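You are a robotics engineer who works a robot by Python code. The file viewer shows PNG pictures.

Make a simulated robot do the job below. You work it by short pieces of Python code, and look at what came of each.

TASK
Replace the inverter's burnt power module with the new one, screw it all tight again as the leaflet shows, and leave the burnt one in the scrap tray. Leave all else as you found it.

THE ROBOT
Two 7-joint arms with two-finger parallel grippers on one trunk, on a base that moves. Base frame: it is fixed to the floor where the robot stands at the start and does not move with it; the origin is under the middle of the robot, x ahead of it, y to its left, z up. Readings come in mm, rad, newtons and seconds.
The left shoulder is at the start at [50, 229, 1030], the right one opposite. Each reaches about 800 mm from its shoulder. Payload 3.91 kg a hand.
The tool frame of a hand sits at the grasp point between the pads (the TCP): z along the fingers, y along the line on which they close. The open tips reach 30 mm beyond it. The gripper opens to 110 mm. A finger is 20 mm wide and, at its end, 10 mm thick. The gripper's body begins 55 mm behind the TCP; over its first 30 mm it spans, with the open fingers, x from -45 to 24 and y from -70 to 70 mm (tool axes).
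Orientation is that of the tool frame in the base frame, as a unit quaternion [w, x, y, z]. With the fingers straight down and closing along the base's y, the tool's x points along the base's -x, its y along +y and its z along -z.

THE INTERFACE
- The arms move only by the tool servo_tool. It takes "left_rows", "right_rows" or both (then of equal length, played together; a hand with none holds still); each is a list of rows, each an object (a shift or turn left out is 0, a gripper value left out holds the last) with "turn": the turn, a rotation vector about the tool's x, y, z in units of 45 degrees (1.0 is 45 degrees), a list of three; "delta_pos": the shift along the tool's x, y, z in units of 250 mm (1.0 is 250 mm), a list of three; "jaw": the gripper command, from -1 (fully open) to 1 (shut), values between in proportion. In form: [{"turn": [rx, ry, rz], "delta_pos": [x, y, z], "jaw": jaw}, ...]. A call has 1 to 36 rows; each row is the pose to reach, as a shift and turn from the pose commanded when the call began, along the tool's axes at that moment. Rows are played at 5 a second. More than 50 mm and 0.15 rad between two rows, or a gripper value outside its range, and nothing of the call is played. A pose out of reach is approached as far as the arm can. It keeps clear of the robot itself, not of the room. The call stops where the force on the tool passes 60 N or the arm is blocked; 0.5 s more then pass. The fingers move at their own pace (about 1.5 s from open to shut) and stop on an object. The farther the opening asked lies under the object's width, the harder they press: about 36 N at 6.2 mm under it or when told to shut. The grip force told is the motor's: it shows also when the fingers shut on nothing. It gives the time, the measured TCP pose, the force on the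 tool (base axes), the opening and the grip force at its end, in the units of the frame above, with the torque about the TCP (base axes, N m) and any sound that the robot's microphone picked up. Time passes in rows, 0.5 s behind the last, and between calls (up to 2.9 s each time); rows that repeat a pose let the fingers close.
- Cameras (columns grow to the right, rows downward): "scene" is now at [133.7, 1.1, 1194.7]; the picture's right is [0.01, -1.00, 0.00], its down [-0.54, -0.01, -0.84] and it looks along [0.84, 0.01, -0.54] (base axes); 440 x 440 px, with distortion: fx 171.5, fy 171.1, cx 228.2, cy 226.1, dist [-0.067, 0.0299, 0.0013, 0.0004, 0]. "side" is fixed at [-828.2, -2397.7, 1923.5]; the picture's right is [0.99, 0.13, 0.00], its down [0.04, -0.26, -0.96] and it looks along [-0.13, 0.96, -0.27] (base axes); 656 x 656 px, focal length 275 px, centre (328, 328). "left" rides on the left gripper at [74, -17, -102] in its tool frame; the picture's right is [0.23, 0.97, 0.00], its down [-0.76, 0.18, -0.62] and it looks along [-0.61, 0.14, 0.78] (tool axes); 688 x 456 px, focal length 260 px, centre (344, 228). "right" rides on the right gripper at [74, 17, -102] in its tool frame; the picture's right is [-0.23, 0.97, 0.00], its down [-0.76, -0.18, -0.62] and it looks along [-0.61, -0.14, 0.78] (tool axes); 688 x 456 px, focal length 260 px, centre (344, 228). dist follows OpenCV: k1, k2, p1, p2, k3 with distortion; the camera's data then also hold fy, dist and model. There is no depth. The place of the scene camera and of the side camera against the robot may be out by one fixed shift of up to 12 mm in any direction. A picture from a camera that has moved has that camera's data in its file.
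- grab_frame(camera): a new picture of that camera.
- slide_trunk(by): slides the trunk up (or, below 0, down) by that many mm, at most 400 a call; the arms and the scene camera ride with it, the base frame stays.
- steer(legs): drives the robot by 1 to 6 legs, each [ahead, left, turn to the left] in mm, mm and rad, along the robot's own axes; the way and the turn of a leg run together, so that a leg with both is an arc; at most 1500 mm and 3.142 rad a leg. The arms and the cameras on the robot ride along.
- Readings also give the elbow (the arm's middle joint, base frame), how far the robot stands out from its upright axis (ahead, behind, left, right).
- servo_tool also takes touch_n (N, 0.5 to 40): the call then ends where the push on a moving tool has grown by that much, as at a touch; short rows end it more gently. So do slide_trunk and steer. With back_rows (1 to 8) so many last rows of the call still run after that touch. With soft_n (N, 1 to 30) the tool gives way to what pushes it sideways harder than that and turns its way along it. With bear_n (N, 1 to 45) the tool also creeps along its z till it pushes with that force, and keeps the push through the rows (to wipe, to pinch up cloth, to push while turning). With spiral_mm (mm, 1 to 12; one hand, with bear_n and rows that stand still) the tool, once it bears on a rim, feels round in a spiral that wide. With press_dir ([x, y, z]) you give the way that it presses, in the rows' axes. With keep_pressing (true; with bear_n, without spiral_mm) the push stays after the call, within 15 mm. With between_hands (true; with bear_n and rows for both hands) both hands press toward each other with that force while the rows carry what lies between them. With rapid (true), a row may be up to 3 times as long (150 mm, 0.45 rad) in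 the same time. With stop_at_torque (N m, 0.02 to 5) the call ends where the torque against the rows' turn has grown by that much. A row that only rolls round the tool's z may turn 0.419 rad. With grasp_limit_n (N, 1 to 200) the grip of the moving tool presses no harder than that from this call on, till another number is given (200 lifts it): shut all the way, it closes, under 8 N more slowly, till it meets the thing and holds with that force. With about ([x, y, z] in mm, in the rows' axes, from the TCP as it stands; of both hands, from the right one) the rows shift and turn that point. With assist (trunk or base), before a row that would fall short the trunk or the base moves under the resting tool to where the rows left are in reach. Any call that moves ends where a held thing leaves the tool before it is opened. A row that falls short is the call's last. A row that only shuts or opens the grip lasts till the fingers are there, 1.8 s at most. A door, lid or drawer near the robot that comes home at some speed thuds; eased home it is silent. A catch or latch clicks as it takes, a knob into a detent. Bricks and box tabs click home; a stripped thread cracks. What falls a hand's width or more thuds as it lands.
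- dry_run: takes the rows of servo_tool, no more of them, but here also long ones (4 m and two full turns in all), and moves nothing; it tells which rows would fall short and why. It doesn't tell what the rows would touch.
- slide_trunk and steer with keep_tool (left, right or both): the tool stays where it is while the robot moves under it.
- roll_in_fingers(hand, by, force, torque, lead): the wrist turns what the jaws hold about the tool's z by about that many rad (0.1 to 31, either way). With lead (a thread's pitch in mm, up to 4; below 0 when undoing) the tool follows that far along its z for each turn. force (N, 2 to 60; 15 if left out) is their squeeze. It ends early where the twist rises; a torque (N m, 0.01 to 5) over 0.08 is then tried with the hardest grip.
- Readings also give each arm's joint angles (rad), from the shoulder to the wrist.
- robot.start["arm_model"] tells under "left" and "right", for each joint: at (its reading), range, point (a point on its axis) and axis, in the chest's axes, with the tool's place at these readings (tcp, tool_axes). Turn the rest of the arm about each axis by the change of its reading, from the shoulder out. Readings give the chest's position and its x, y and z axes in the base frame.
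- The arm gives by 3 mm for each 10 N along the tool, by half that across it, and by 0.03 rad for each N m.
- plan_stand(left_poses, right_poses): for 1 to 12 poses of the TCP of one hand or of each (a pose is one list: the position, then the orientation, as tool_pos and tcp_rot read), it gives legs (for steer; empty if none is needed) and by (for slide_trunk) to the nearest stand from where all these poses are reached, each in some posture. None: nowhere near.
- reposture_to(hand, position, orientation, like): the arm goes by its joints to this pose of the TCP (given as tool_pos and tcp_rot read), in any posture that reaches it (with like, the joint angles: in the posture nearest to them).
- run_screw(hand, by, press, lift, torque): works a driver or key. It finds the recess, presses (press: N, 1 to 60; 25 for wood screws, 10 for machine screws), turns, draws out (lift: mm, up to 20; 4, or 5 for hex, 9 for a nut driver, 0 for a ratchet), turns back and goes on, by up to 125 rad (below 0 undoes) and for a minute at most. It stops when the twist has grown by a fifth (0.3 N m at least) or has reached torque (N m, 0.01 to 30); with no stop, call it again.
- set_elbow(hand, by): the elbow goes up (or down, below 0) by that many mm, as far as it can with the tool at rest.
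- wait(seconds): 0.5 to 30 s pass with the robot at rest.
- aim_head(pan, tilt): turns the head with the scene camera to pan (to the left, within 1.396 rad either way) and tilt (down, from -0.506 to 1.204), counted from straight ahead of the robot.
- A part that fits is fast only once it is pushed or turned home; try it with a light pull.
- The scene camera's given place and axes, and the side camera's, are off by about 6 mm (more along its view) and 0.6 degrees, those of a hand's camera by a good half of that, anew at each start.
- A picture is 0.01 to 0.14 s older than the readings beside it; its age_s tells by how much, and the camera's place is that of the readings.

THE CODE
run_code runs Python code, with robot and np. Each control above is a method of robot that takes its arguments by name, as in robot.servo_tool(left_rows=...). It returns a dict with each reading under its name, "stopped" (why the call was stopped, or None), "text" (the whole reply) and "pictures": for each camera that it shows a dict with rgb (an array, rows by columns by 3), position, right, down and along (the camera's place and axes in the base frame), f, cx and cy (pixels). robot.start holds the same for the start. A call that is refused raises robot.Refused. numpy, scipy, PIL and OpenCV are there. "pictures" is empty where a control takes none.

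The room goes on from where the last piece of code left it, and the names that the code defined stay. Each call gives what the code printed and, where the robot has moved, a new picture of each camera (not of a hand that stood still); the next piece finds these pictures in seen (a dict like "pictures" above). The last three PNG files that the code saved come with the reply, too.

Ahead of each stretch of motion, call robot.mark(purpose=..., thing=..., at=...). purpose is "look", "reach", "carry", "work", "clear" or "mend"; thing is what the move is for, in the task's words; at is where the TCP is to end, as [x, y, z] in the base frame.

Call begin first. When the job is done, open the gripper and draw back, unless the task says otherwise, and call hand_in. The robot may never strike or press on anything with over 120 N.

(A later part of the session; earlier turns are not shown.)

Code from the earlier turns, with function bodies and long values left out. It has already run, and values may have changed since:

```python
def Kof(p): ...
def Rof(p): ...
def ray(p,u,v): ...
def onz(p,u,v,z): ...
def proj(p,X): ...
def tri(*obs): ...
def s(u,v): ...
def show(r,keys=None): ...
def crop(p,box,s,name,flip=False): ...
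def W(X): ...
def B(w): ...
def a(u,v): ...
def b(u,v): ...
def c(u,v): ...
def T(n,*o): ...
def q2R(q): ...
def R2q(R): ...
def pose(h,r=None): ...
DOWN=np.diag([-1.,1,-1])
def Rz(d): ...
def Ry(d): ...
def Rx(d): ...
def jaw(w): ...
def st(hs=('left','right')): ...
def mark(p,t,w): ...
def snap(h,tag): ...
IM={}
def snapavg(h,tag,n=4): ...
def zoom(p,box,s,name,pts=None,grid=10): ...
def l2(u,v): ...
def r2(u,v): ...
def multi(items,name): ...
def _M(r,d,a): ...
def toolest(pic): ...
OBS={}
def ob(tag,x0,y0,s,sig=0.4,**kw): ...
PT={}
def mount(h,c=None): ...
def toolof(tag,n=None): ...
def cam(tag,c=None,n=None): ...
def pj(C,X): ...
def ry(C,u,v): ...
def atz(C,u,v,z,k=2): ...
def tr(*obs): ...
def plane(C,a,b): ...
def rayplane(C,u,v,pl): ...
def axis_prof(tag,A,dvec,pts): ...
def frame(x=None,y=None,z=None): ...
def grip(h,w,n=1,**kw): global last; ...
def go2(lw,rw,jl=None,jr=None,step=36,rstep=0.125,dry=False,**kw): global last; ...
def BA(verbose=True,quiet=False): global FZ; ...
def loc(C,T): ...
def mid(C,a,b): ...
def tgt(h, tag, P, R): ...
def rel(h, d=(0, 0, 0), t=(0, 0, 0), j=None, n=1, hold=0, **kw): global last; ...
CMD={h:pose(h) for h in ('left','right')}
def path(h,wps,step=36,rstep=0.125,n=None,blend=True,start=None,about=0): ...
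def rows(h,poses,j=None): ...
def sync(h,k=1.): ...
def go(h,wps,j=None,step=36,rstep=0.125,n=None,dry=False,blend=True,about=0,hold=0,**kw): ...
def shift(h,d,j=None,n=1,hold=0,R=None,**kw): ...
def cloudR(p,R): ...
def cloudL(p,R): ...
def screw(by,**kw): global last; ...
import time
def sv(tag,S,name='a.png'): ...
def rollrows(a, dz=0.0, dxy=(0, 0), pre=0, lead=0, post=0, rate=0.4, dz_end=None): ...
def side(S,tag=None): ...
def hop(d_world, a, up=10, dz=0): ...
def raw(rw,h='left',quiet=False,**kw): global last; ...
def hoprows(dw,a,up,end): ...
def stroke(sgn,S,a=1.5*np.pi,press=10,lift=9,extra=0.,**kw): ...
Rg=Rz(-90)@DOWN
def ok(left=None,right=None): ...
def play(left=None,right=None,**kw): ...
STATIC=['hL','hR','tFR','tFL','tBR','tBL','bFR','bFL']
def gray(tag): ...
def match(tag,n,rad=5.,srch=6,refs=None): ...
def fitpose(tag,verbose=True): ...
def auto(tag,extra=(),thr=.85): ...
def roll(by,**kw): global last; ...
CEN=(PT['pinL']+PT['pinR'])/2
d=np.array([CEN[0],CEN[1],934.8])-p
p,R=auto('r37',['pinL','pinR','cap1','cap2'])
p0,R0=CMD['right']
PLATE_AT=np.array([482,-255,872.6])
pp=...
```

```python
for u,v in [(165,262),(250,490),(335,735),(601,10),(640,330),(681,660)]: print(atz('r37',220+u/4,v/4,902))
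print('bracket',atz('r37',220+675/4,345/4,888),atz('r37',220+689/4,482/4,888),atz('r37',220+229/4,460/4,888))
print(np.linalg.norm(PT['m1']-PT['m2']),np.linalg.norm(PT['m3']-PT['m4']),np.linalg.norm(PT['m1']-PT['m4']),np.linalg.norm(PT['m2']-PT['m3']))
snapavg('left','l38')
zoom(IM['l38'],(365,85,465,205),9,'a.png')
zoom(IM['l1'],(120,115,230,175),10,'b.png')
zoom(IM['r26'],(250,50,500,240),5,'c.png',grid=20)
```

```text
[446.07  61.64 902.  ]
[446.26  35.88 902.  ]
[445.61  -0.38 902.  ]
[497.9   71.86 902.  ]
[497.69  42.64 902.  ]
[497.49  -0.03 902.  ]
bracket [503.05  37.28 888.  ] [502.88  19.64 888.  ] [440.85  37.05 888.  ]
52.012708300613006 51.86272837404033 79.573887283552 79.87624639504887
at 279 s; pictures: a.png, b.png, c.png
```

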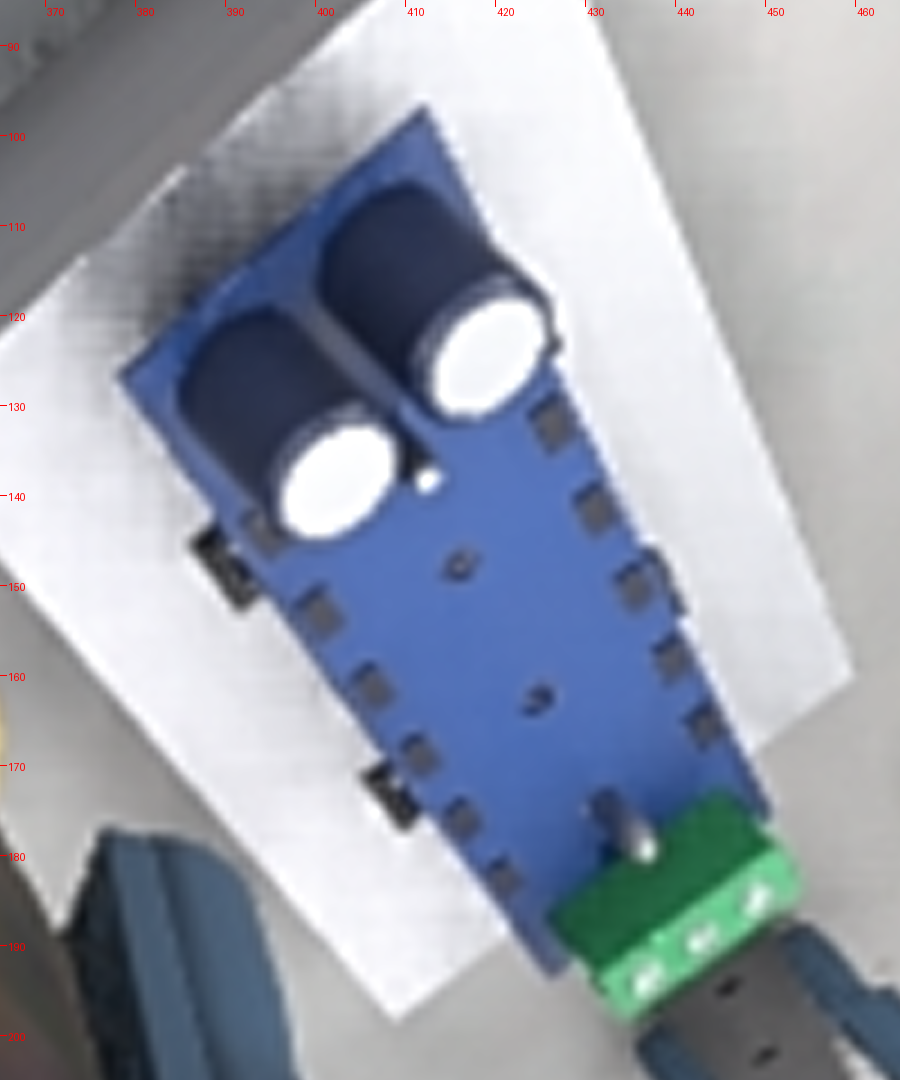

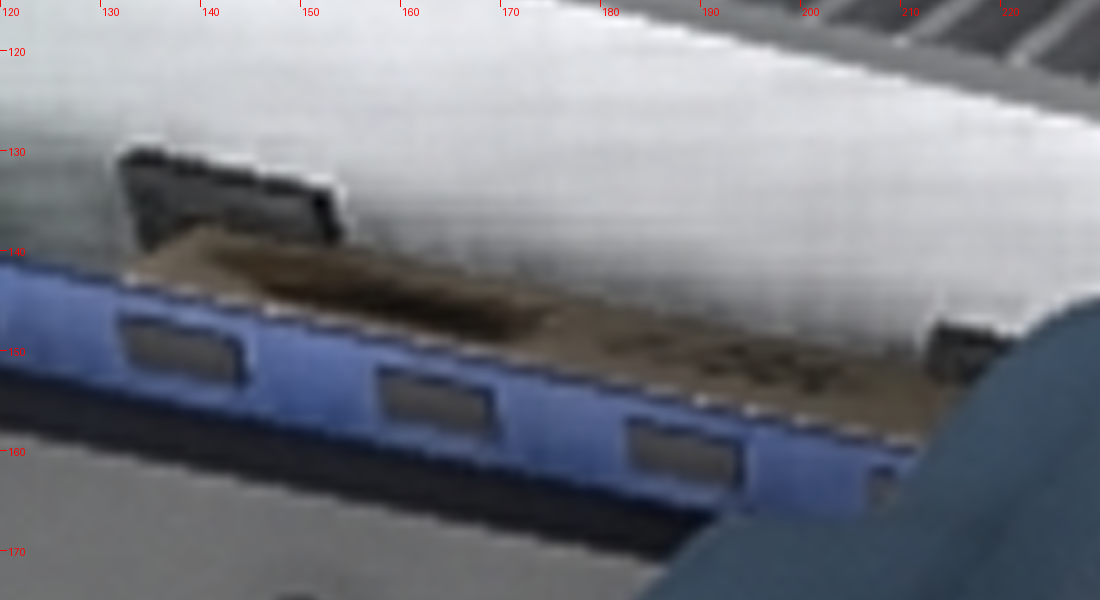

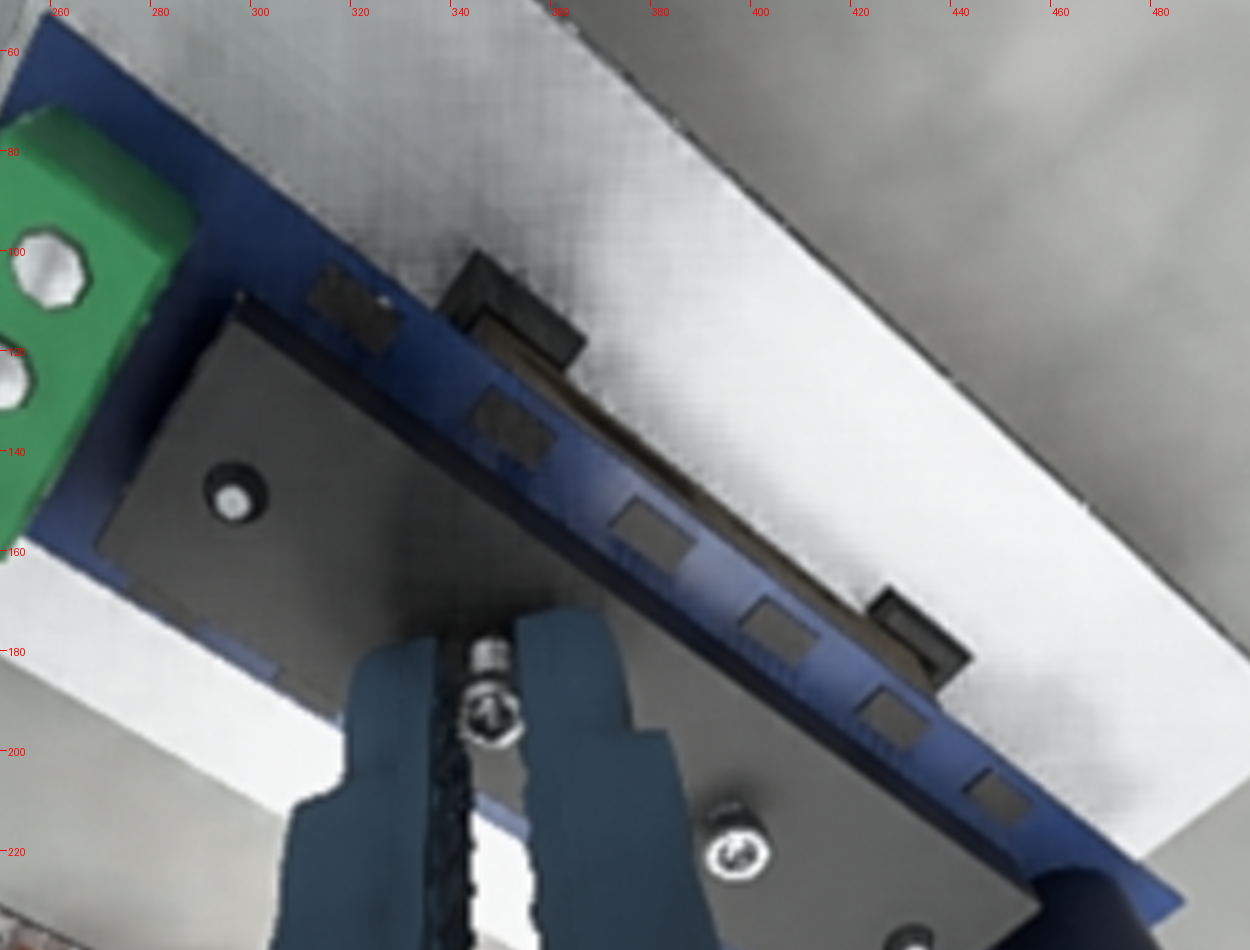

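```python
PLATE_TCP=toolof('r38'); print(PLATE_TCP[0])
mark('clear','pressure plate',pose('right')[0]+[0,0,40])
grip('right',44)
p0,R0=CMD['right']; PB=np.array([471.8,46.5,924.])
mark('reach','circuit board',PB)
pp=path('right',[(p0+[0,0,40],R0),(np.array([478,-200,975.]),Rg),(np.array([472,25,978.]),Rg),(PB+[0,0,22],Rg)],step=34)
play(right=pp,jr=[44,44,44,68])
snapavg('right','r39'); p,R=auto('r39',['pinL','pinR','cap1','cap2','pFL','pBL']); print(R.T@(PB-p))
zoom(IM['r39'],(200,0,620,270),3.4,'a.png',grid=20,pts=pj(cam('r39'),[PT[n] for n in PT]))
```

```text
[ 481.16 -255.19  871.25]
t 279.1 stopped None
right [ 481.35 -255.54  871.2 ] z [0.0, 0.0, -1.0] y [1.0, 0.002, 0.0] F [-0.54  0.6   0.6 ] T [-0.02  0.04 -0.02] w 44.1 0.1 q [1.356, 1.281, -1.731, 2.016, -1.792, 1.269, -0.801]
  > right joints allow a turn about the tool's z of: [3.84, -2.094]
t 282.4 stopped None
right [474.31  45.21 945.1 ] z [0.002, -0.001, -1.0] y [1.0, 0.002, 0.002] F [ 0.11 -0.49  0.  ] T [ 0.04  0.02 -0.01] w 68.1 0.1 q [1.478, 0.407, -1.628, 1.965, -1.686, 1.517, -0.01]
  > right joints allow a turn about the tool's z of: [2.967, -2.967]
  err right [ 2.51 -1.29 -0.9 ] [-1.26 -1.56  2.25]
r39 true [474.07  45.86 944.99] corr [0.42 0.12 0.  ] [ 0.26 -0.32 -0.18] {'tFL': [-0.3, 0.2], 'tBL': [0.2, 0.2], 'bFL': [0.2, -0.8], 'pFL': [0.6, 0.7], 'pBL': [-0.8, -1.1]}
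[ 0.64 -2.3  20.99]
at 282 s; pictures: scene, right, side, a.png
```

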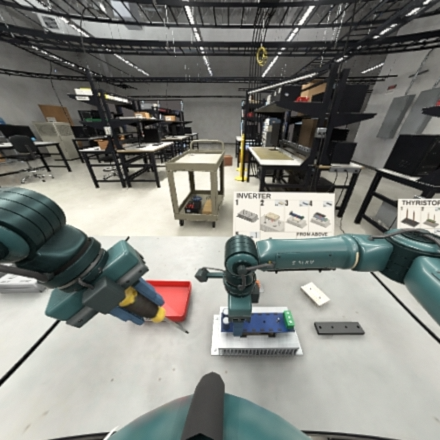

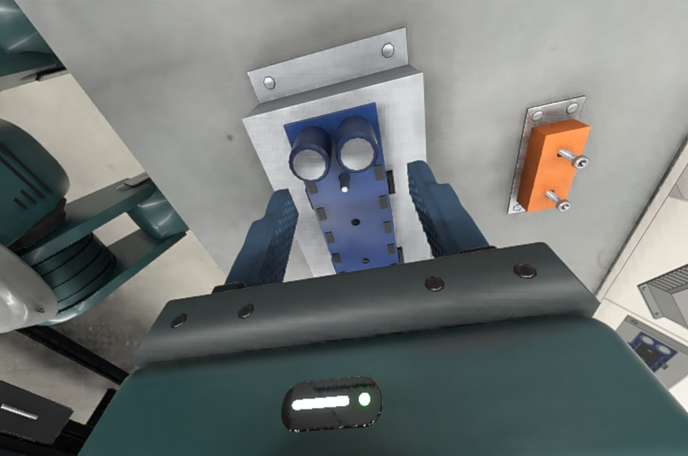

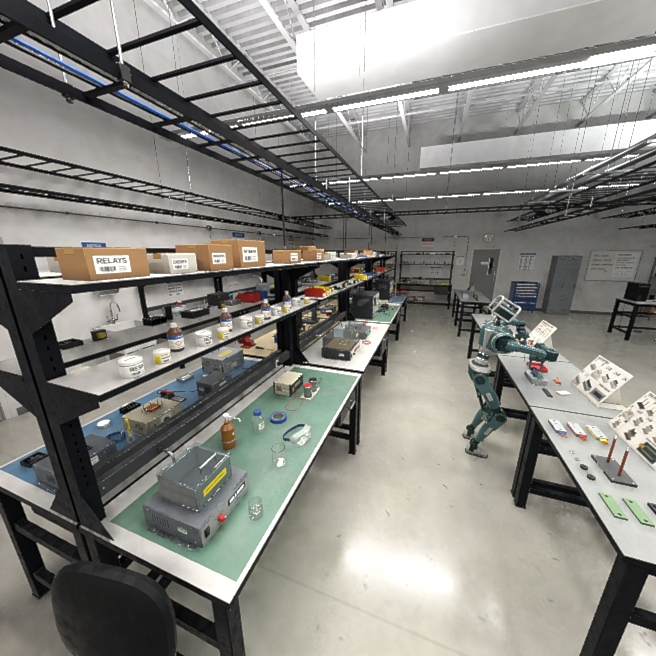

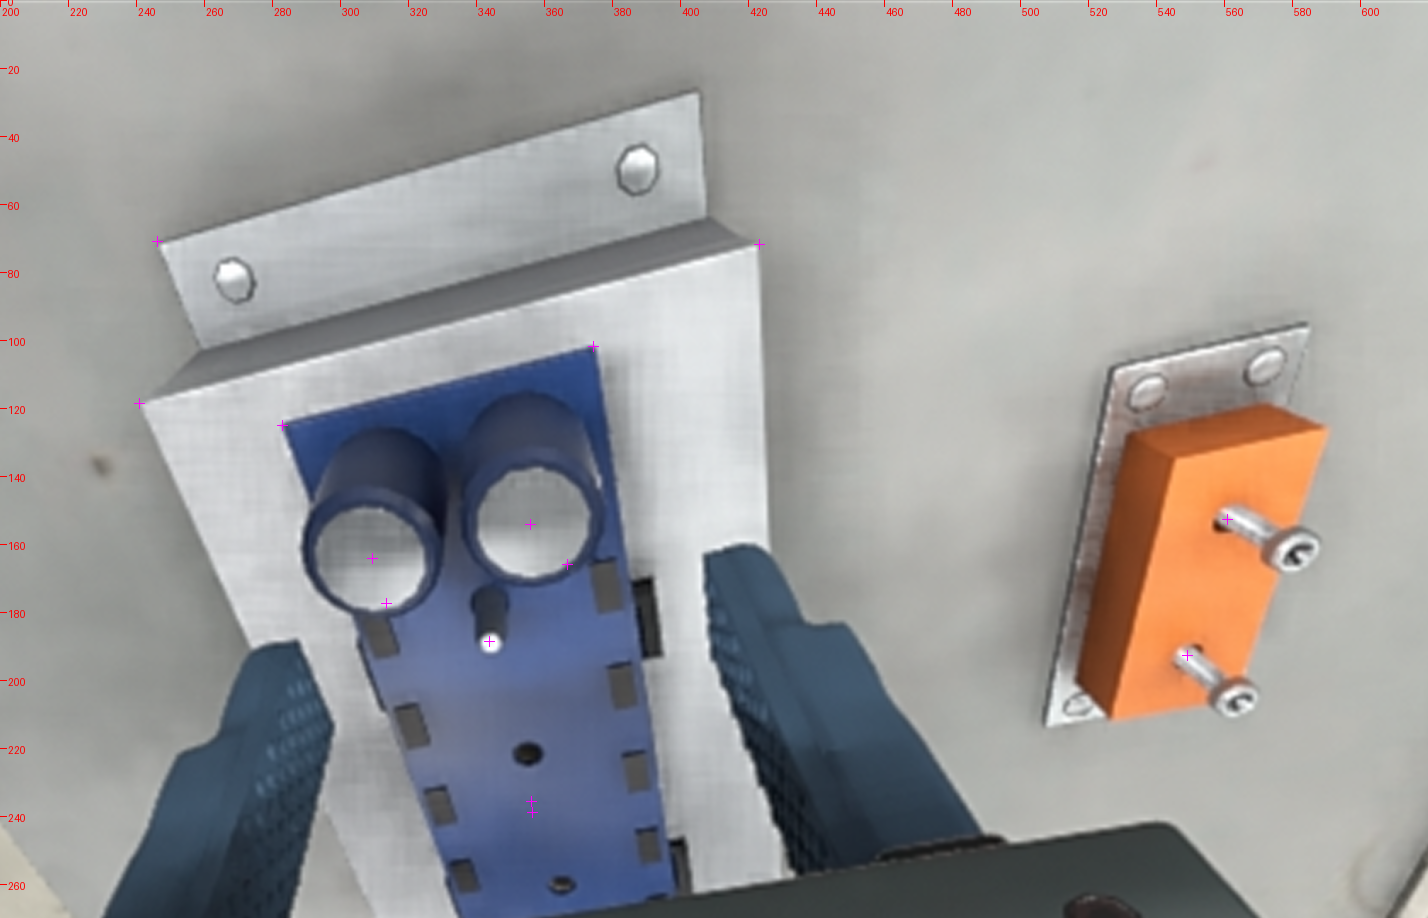

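```python
def newpt(tag,x0,y0,s,z,**kw):
    for n,(u,v) in kw.items():
        OBS[tag,n]=(x0+u/s,y0+v/s,.4); PT[n]=atz(tag,x0+u/s,y0+v/s,z)
        if n not in STATIC: STATIC.append(n)
newpt('r39',200,0,3.4,844.5,boltFL=(235,280),boltBL=(637,169))
newpt('r39',200,0,3.4,842.5,bBL=(699,90),qFL=(1112,368),qBL=(1309,322),qFR=(1045,727))
newpt('r39',200,0,3.4,861.3,oFL=(1175,458),oBL=(1329,428),oFR=(1112,720))
newpt('r39',200,0,3.4,843.5,qb1=(1147,393),qb2=(1265,367))
newpt('r39',200,0,3.4,839.8,sp4=(100,466))
ob('r39',200,0,3.4,pinL=(490,643))
NEW=['boltFL','boltBL','bBL','qFL','qBL','qFR','oFL','oBL','oFR','qb1','qb2','sp4']
def spread(ns,tags,thr=.9):
    for t in tags:
        got=[]
        for n in ns:
            if (t,n) in OBS: continue
            m=match(t,n,srch=4)
            if m and m[2]>thr and np.hypot(*(pj(cam(t),PT[n])-m[:2]))<2.5: OBS[t,n]=(m[0],m[1],.5); got.append(n)
        print(t,got)
spread(NEW,['r36','r37','r30','r31','r22','r23','r24','r21','r10','r7','r27','r28','r33','r34','r32','l7','l3','l21','l10'])
t0=time.time();BA(NEW+['pinL','pinR','hL','hR','tFR','tFL','tBL','tBR','sR','sL'],quiet=['r39']);print(time.time()-t0)
```

```text
r36 ['qFL', 'qFR', 'oFL', 'qb1', 'sp4']
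r37 ['qFL', 'qFR', 'oFL', 'qb1', 'qb2', 'sp4']
r30 ['boltFL', 'qFL', 'qFR', 'oFL', 'oBL', 'qb1', 'qb2', 'sp4']
r31 ['boltFL', 'qFL', 'qBL', 'qFR', 'oFL', 'oBL', 'qb1', 'qb2', 'sp4']
r22 ['qFR', 'sp4']
r23 ['qFR', 'sp4']
r24 ['qFR', 'sp4']
r21 ['qFR', 'sp4']
r10 ['qFR', 'sp4']
r7 ['qFR', 'sp4']
r27 ['qFR']
r28 ['qFR']
r33 ['qFR']
r34 ['qFR']
r32 ['qFR', 'sp4']
l7 ['bBL']
l3 ['bBL', 'oFL']
l21 ['bBL', 'oFL', 'oFR', 'sp4']
l10 ['sp4']
left [-1.79 -0.11 -2.47] [-1.09 -0.05 -5.93] sd [0.23 0.2  0.6 ] [0.82 0.95 1.04]
right [ 3.17 -2.35 -4.09] [0.22 2.55 0.01] sd [0.21 0.17 0.56] [0.68 0.94 0.96]
finger [ 9.48 28.39] rms 0.6
l1 rms 0.27 [-0.34  0.03  0.54] [ 0.21  0.16 -0.25] [('cap2', [-0.0, 1.0])]
r1 rms 0.42 [ 0.18 -0.25  0.76] [-0.05 -0.55 -0.49] [('cap2', [0.5, 1.3])]
r39 rms 0.18 [ 0.3   0.05 -0.12] [0.73 0.51 0.21] []
boltFL [430.06 101.61 843.65]
boltBL [513.56 101.56 844.5 ]
bBL [526.43 111.21 842.62]
qFL [611.04  41.78 842.4 ]
qBL [650.28  42.14 842.28]
qFR [611.9  -58.03 841.93]
oFL [616.53  26.83 861.33]
oBL [647.58  25.55 859.22]
oFR [621.2  -48.19 855.12]
qb1 [620.47  34.08 841.13]
qb2 [643.89  34.44 842.26]
sp4 [381.96  71.92 839.6 ]
pinL [471.72  47.53 917.1 ]
pinR [471.65 -64.22 917.04]
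hL [631.62   9.44 861.21]
hR [631.81 -26.53 861.21]
tFR [ 416.93 -107.42  884.5 ]
tFL [417.05  91.24 884.49]
tBL [526.64  91.27 884.46]
tBR [ 526.14 -107.61  884.53]
sR [471.74 -28.14 918.3 ]
sL [471.75  11.65 918.27]
4.206151723861694
at 282 s; pictures: none, as the robot has not moved
```

```python
for n in ('oFR','oBL'):
    STATIC.remove(n); PT.pop(n)
    for k in [k for k in OBS if k[1]==n]: del OBS[k]
p,R=toolof('r39'); PB=np.array([471.75,46.8,924.]); d=PB-p; print(d)
pp=path('right',[(CMD['right'][0]+d,Rg)],n=3)
play(right=pp,jr=[68,68,60])
snapavg('right','r40'); p,R=auto('r40',['pinL']); print(R.T@(PB-p))
if abs((PB-p)[0])<1.0 and abs((PB-p)[2])<2:
    grip('right',0,grasp_limit_n=25)
    snapavg('right','r41'); p,R=auto('r41',['pinL']); print(R.T@(PB-p))
    zoom(IM['r41'],(220,60,460,280),5,'a.png',grid=20,pts=pj(cam('r41'),[PT[n] for n in ('pinL','pFL','pBL')]))
```

```text
[ -2.2    1.   -20.87]
t 283.4 stopped None
right [470.78  47.32 925.1 ] z [-0.002, 0.001, -1.0] y [1.0, 0.002, -0.002] F [ 0.04 -0.2   0.  ] T [ 0.    0.   -0.01] w 59.9 0.0 q [1.442, 0.4, -1.658, 1.96, -1.733, 1.487, -0.003]
  > right joints allow a turn about the tool's z of: [3.142, -2.967]
  err right [ 1.18 -0.18 -0.03] [1.26 1.56 2.25]
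r40 true [471.09  47.49 924.65] corr [ 0.74 -0.48 -0.03] [ 0.03 -0.75  0.83] {'tFL': [0.1, 0.2], 'tBL': [-0.0, 0.2], 'bFL': [-0.5, -0.1], 'boltFL': [0.1, -0.1], 'boltBL': [0.2, 0.2], 'bBL': [-0.1, 0.2], 'qFL': [0.1, 0.2], 'qBL': [0.5, -0.3], 'qFR': [0.3, -0.2], 'oFL': [0.0, -0.0], 'qb1': [0.1, -0.3], 'qb2': [-0.5, 0.2], 'sp4': [0.1, -0.2], 'pinL': [-0.1, -0.2]}
[-0.7   0.66  0.64]
t 284.6 stopped None
right [471.    47.26 925.1 ] z [-0.002, 0.001, -1.0] y [1.0, 0.002, -0.002] F [-0.88 -0.19  1.1 ] T [-0.01  0.02 -0.03] w 51.5 21.6 q [1.442, 0.401, -1.658, 1.958, -1.733, 1.487, -0.003]
  > right joints allow a turn about the tool's z of: [3.142, -2.967]
r41 true [471.24  47.35 924.63] corr [ 0.66 -0.54 -0.09] [-0.05 -0.37  0.45] {'tFL': [0.1, 0.1], 'tBL': [-0.1, -0.0], 'bFL': [-0.2, 0.1], 'boltFL': [0.2, 0.1], 'boltBL': [0.1, 0.1], 'bBL': [0.1, -0.0], 'qFL': [0.4, 0.0], 'qBL': [-0.4, 0.0], 'qFR': [0.3, -0.2], 'oFL': [0.1, 0.1], 'qb1': [0.1, -0.2], 'qb2': [-0.1, 0.1], 'sp4': [-0.0, -0.2], 'pinL': [-0.2, 0.0]}
[-0.55  0.51  0.63]
at 285 s; pictures: scene, right, side, a.png
```

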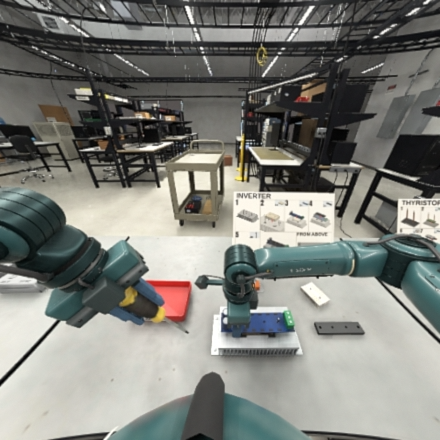

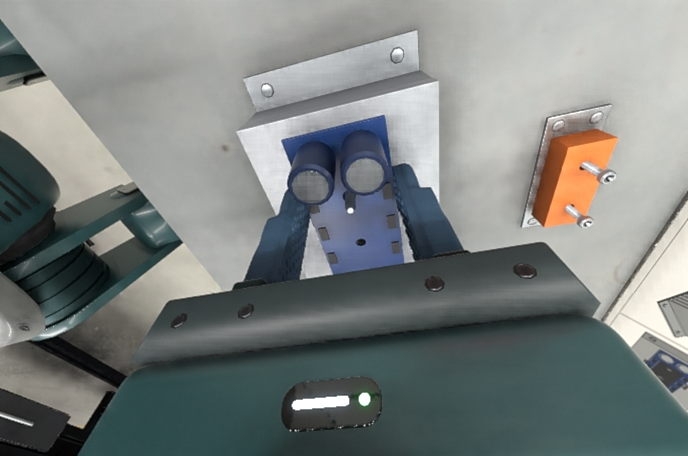

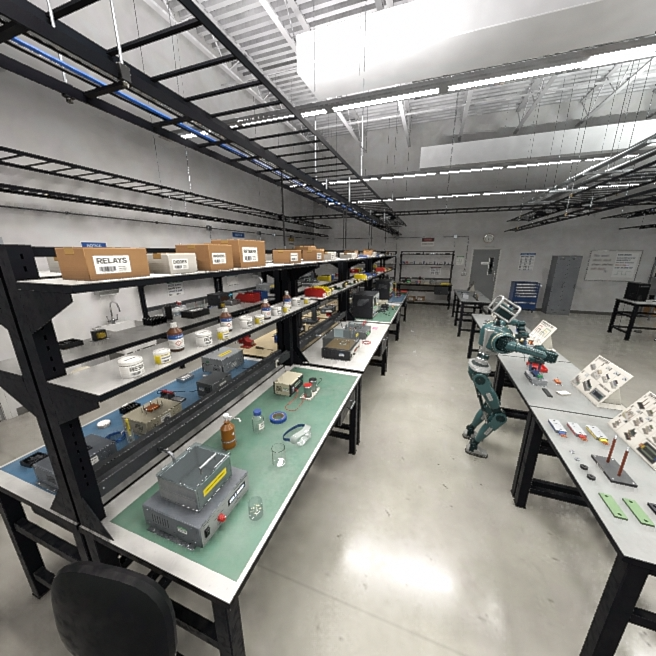

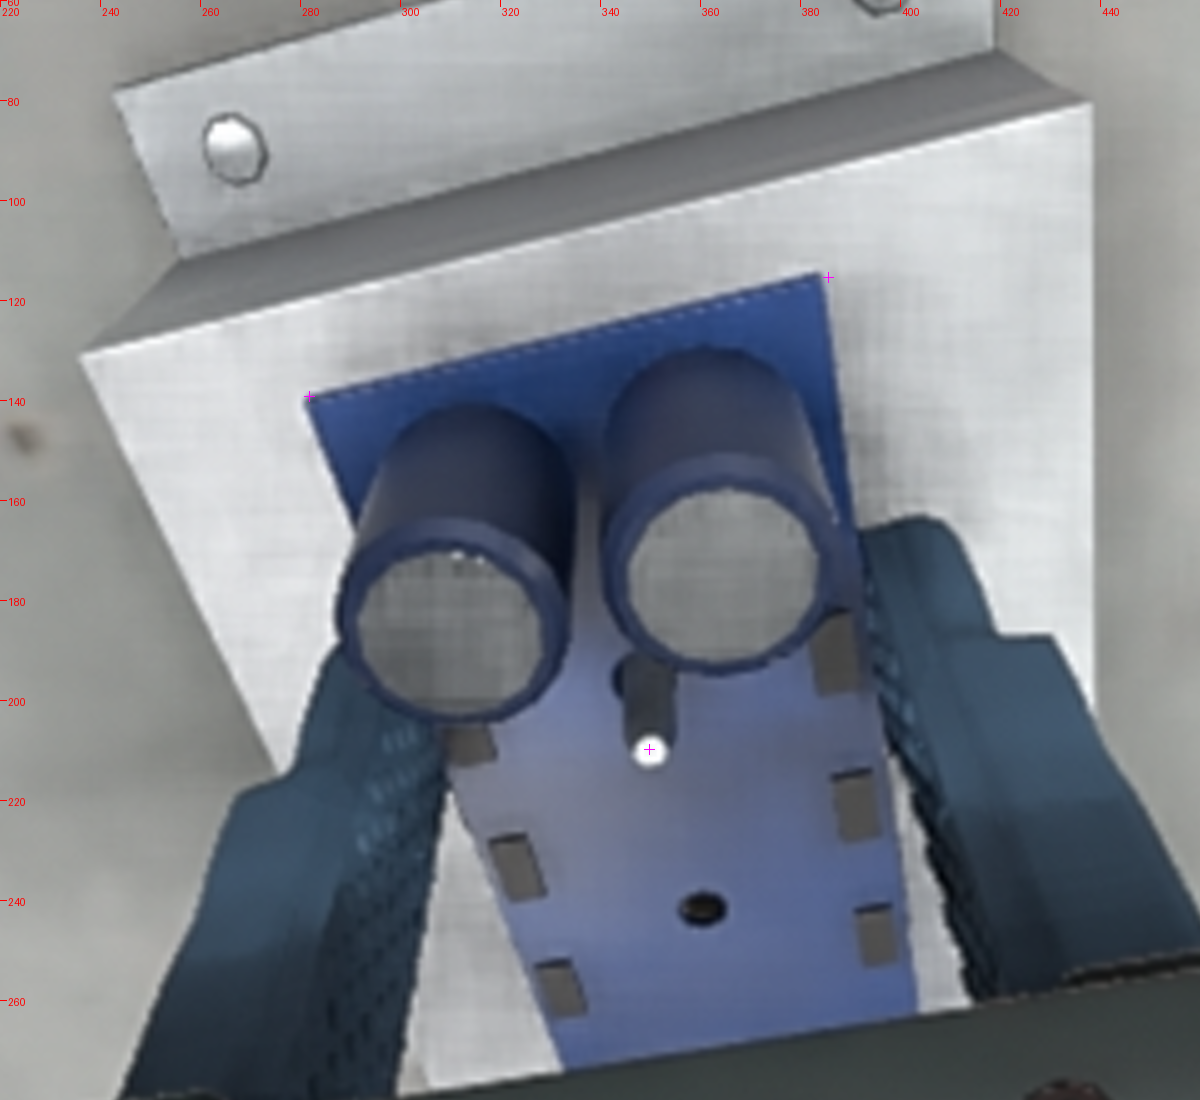

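```python
PCB_SEAT=toolof('r41')
PCB_AT=np.array([481.2,-255.9+55.8,924.6-(900.4-851.8)])
mark('carry','circuit board',PCB_AT)
shift('right',[0,0,34],n=7)
snapavg('right','r42');snapavg('left','l42'); p,R=auto('r42')
zoom(IM['r42'],(220,60,460,280),4,'a.png',grid=20)
zoom(IM['l42'],(365,85,505,245),6,'b.png')
```

```text
t 286.3 stopped None
right [470.08  47.27 959.3 ] z [-0.0, 0.003, -1.0] y [1.0, 0.002, -0.0] F [-0.44 -0.81 -0.6 ] T [ 0.05 -0.02 -0.02] w 51.5 22.1 q [1.496, 0.405, -1.604, 1.977, -1.66, 1.538, 0.002]
  > right joints allow a turn about the tool's z of: [2.967, -2.967]
  err right [ 0.47 -0.23  0.17] [2.81 0.3  2.25]
r42 true [471.04  47.71 958.45] corr [ 0.95 -0.25 -0.65] [-0.03  0.33  0.23] {'tFL': [0.0, -0.1], 'tBL': [-0.1, 0.1], 'bFL': [-0.0, 0.0], 'boltFL': [0.1, 0.1], 'boltBL': [0.3, 0.3], 'bBL': [0.1, -0.0], 'qFL': [0.0, -0.0], 'qBL': [-0.3, -0.0], 'qFR': [-0.1, 0.1], 'oFL': [0.3, -0.2], 'qb1': [0.1, -0.3], 'qb2': [-0.1, -0.0], 'sp4': [-0.1, -0.1]}
at 286 s; pictures: scene, right, side, a.png, b.png
```

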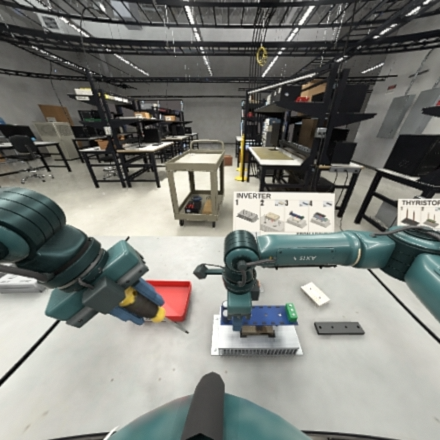

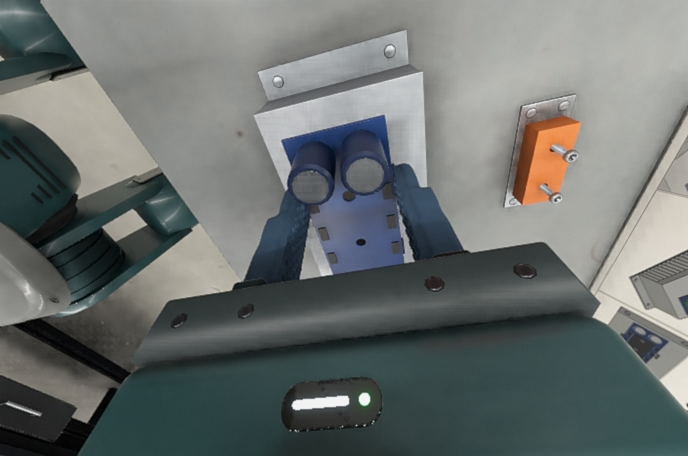

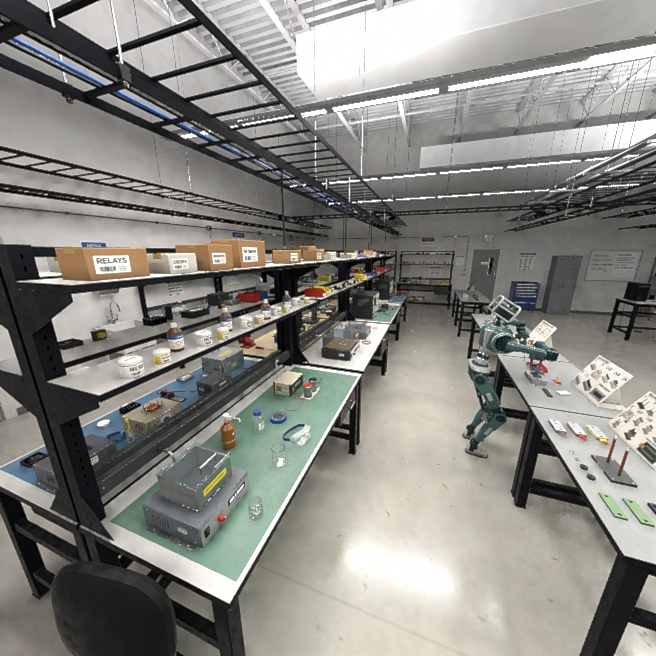

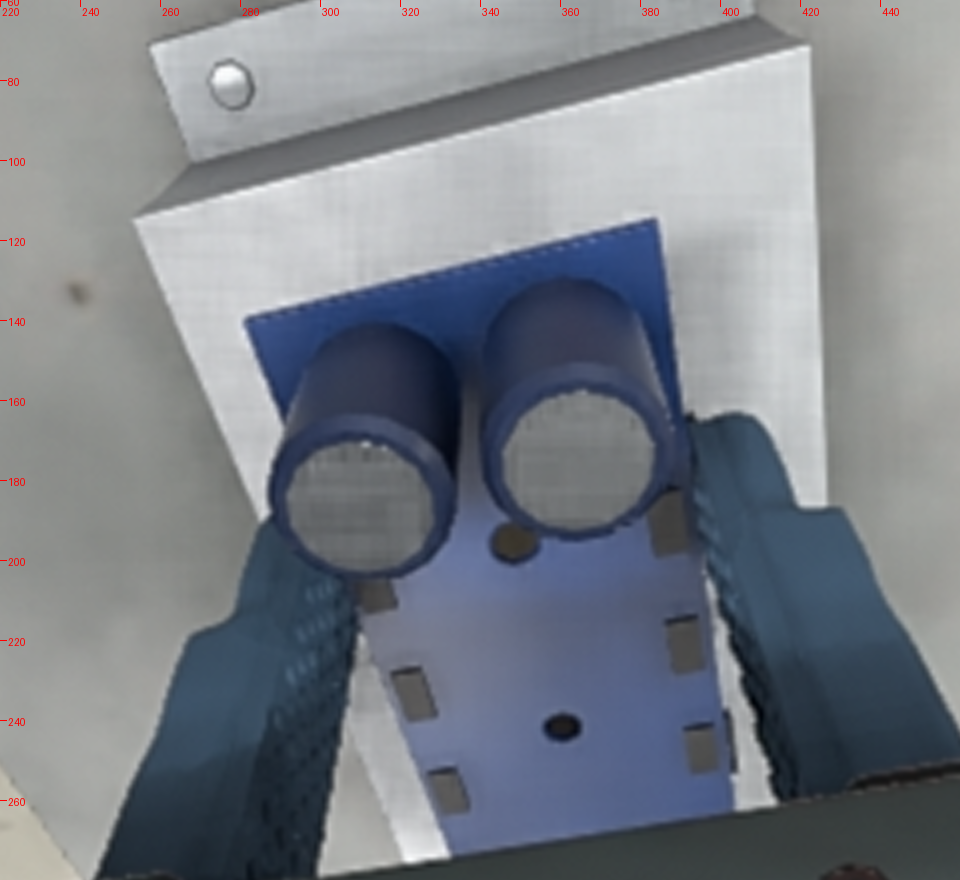

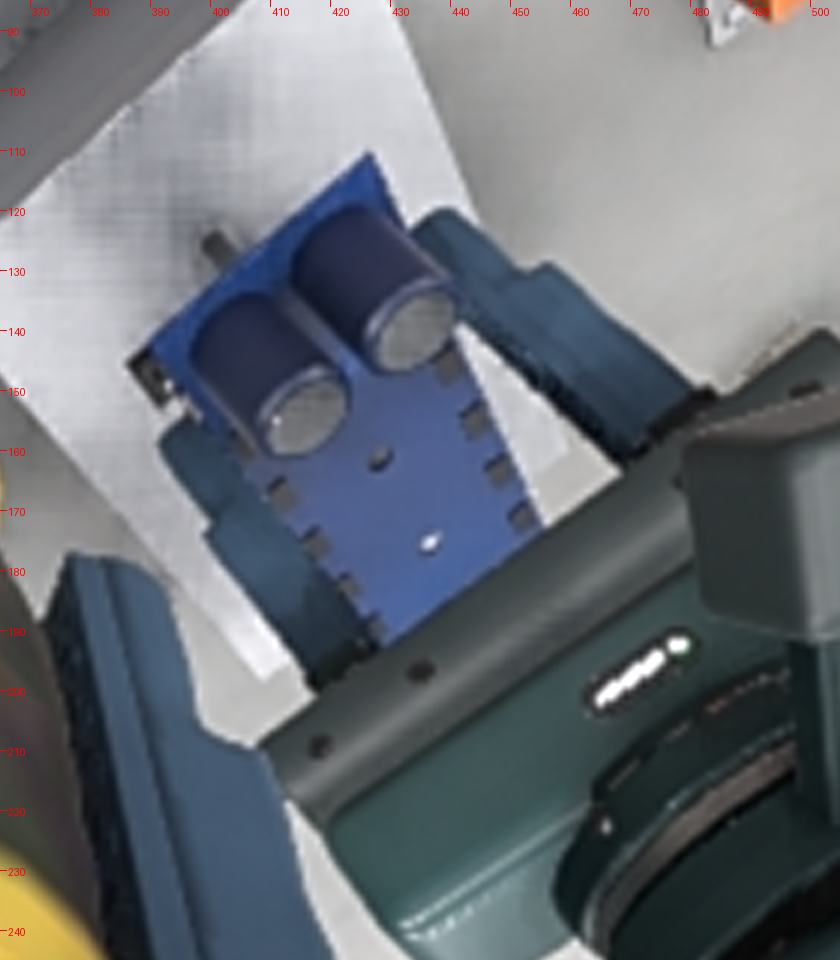

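```python
p0,R0=CMD['right']
go('right',[(p0+[0,-20,8],R0),(np.array([PCB_AT[0],PCB_AT[1]+8,960]),R0),(PCB_AT+[0,0,40],R0),(PCB_AT+[0,0,7],R0)],step=30)
shift('right',[0,0,-12],n=5,touch_n=2.5)
snapavg('right','r43'); print(toolof('r43')[0],PCB_AT)
zoom(IM['r43'],(220,60,460,280),4,'a.png',grid=20)
```

```text
t 289.3 stopped None
right [ 481.45 -200.89  882.9 ] z [0.001, 0.004, -1.0] y [1.0, 0.002, 0.001] F [ 0.08 -0.39 -1.5 ] T [-0.01 -0.    0.02] w 51.5 21.9 q [1.396, 1.168, -1.737, 2.086, -1.794, 1.321, -0.623]
  > right joints allow a turn about the tool's z of: [3.665, -2.269]
  err right [ 0.25 -0.79 -0.1 ] [ 4.37 -0.96  2.25]
t 290.7 stopped stopped in row 5 (right hand): the force on the tool changed by as much as was asked; the commanded pose now lies on the row's line, as far along as the tool got
right [ 480.35 -201.03  875.  ] z [0.001, 0.004, -1.0] y [1.0, 0.002, 0.001] F [ 0.63 -0.07  0.1 ] T [ 0.04 -0.01  0.02] w 51.5 21.5 q [1.381, 1.161, -1.74, 2.075, -1.808, 1.307, -0.621]
  > right joints allow a turn about the tool's z of: [3.665, -2.269]
  > stopped in row 5 (right hand): the force on the tool changed by as much as was asked; the commanded pose now lies on the row's line, as far along as the tool got
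  err right [-0.85 -0.93  4.  ] [ 4.37 -0.96  2.25]
[ 480.58 -200.47  875.35] [ 481.2 -200.1  876. ]
at 291 s; pictures: scene, right, side, a.png
```

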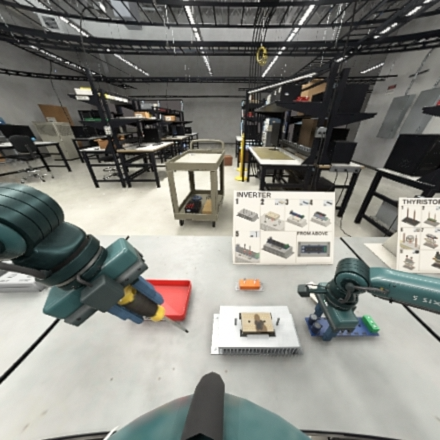

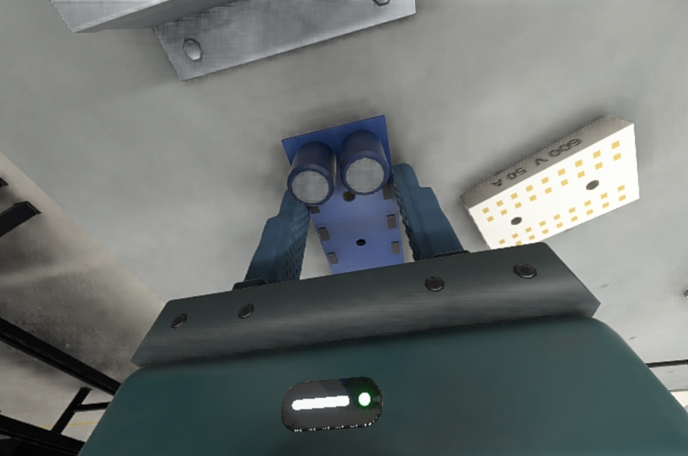

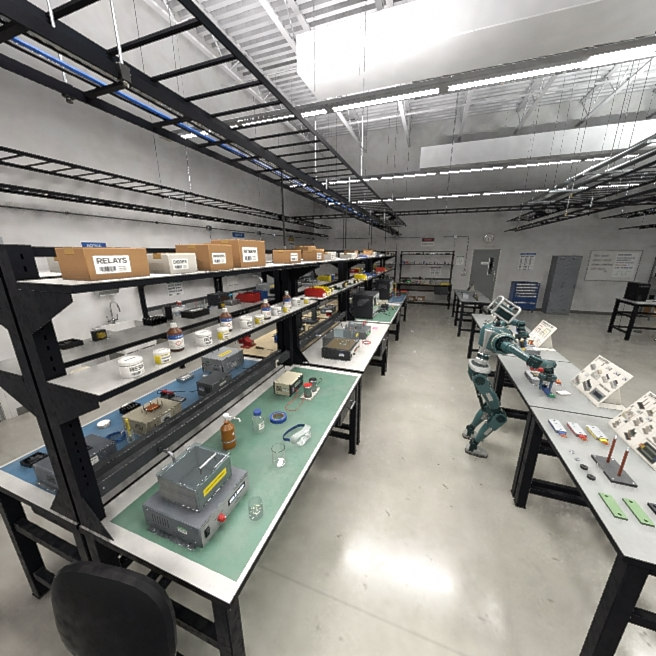

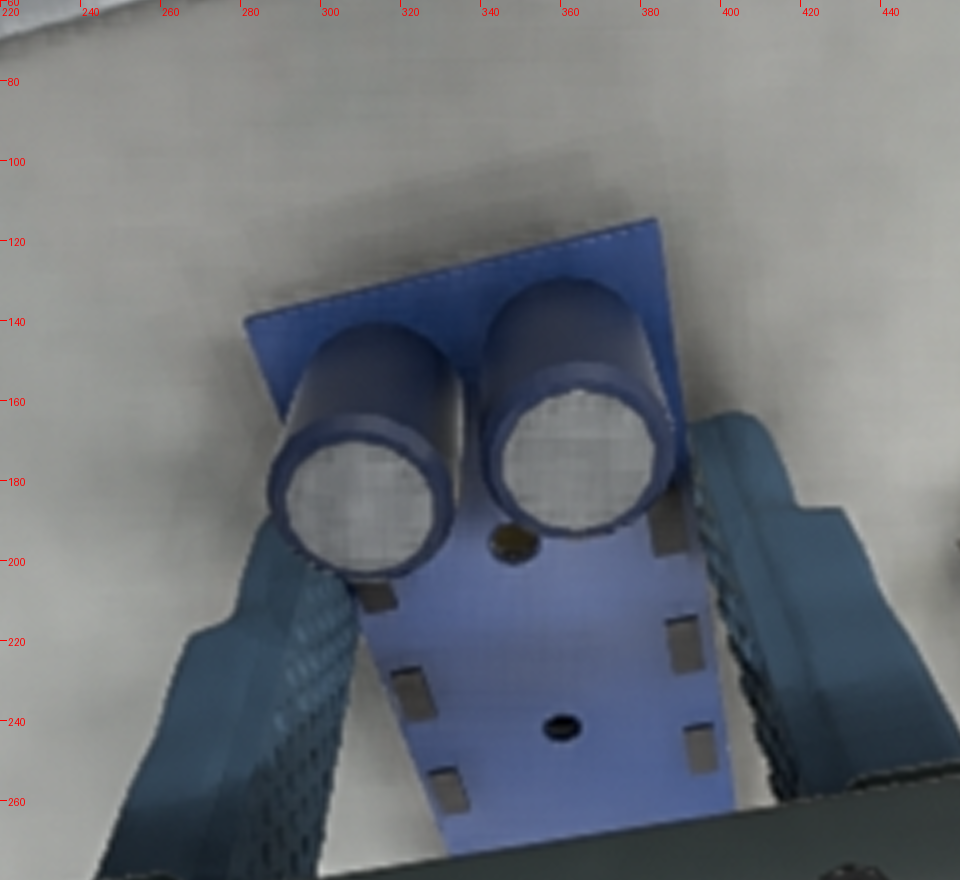

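```python
PCB_TCP=toolof('r43')
mark('clear','circuit board',pose('right')[0]+[0,0,50])
grip('right',68)
p0,R0=CMD['right']; CEN=(PT['pinL']+PT['pinR'])/2; PM=np.array([CEN[0],CEN[1],917.]); print(CEN)
mark('reach','burnt power module',PM)
go('right',[(p0+[0,0,55],R0),(np.array([478,-160,958.]),Rg),(np.array([472,-25,962.]),Rg),(PM+[0,0,28],Rg)],step=34)
snapavg('right','r44'); p,R=auto('r44',['pinL','pinR']); print(R.T@(PM-p))
snapavg('left','l44')
zoom(IM['r44'],(230,30,470,280),5,'a.png',grid=20,pts=pj(cam('r44'),[PT[n] for n in ('pinL','pinR')]+[[CEN[0]+a_*26,CEN[1]+b_*40,900.5] for a_ in(-1,1) for b_ in(-1,1)]))
```

```text
t 291.3 stopped None
right [ 480.28 -201.15  875.  ] z [-0.0, 0.003, -1.0] y [1.0, 0.002, -0.0] F [-0.11  0.49  0.  ] T [0. 0. 0.] w 67.6 0.0 q [1.381, 1.161, -1.74, 2.075, -1.808, 1.307, -0.623]
  > right joints allow a turn about the tool's z of: [3.665, -2.269]
[471.68  -8.35 917.07]
t 293.7 stopped None
right [473.75  -9.22 945.3 ] z [0.002, -0.004, -1.0] y [1.0, -0.009, 0.002] F [-0.08 -0.12  0.2 ] T [ 0.01  0.   -0.02] w 67.6 0.0 q [1.494, 0.586, -1.63, 2.065, -1.676, 1.515, -0.082]
  > right joints allow a turn about the tool's z of: [3.142, -2.793]
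  err right [ 2.06 -0.88  0.3 ] [-4.07 -1.85 -9.  ]
r44 true [474.38  -7.47 945.24] corr [ 0.04  1.11 -0.53] [0.11 0.01 1.96] {'tFL': [0.0, -0.0], 'qFL': [-0.2, 0.3], 'qFR': [-0.1, 0.0], 'oFL': [-0.0, -0.2], 'qb1': [0.0, -0.0], 'qb2': [0.1, -0.3], 'sp4': [0.1, 0.1]}
[-0.8  -2.72 28.23]
at 294 s; pictures: scene, right, side, a.png
```

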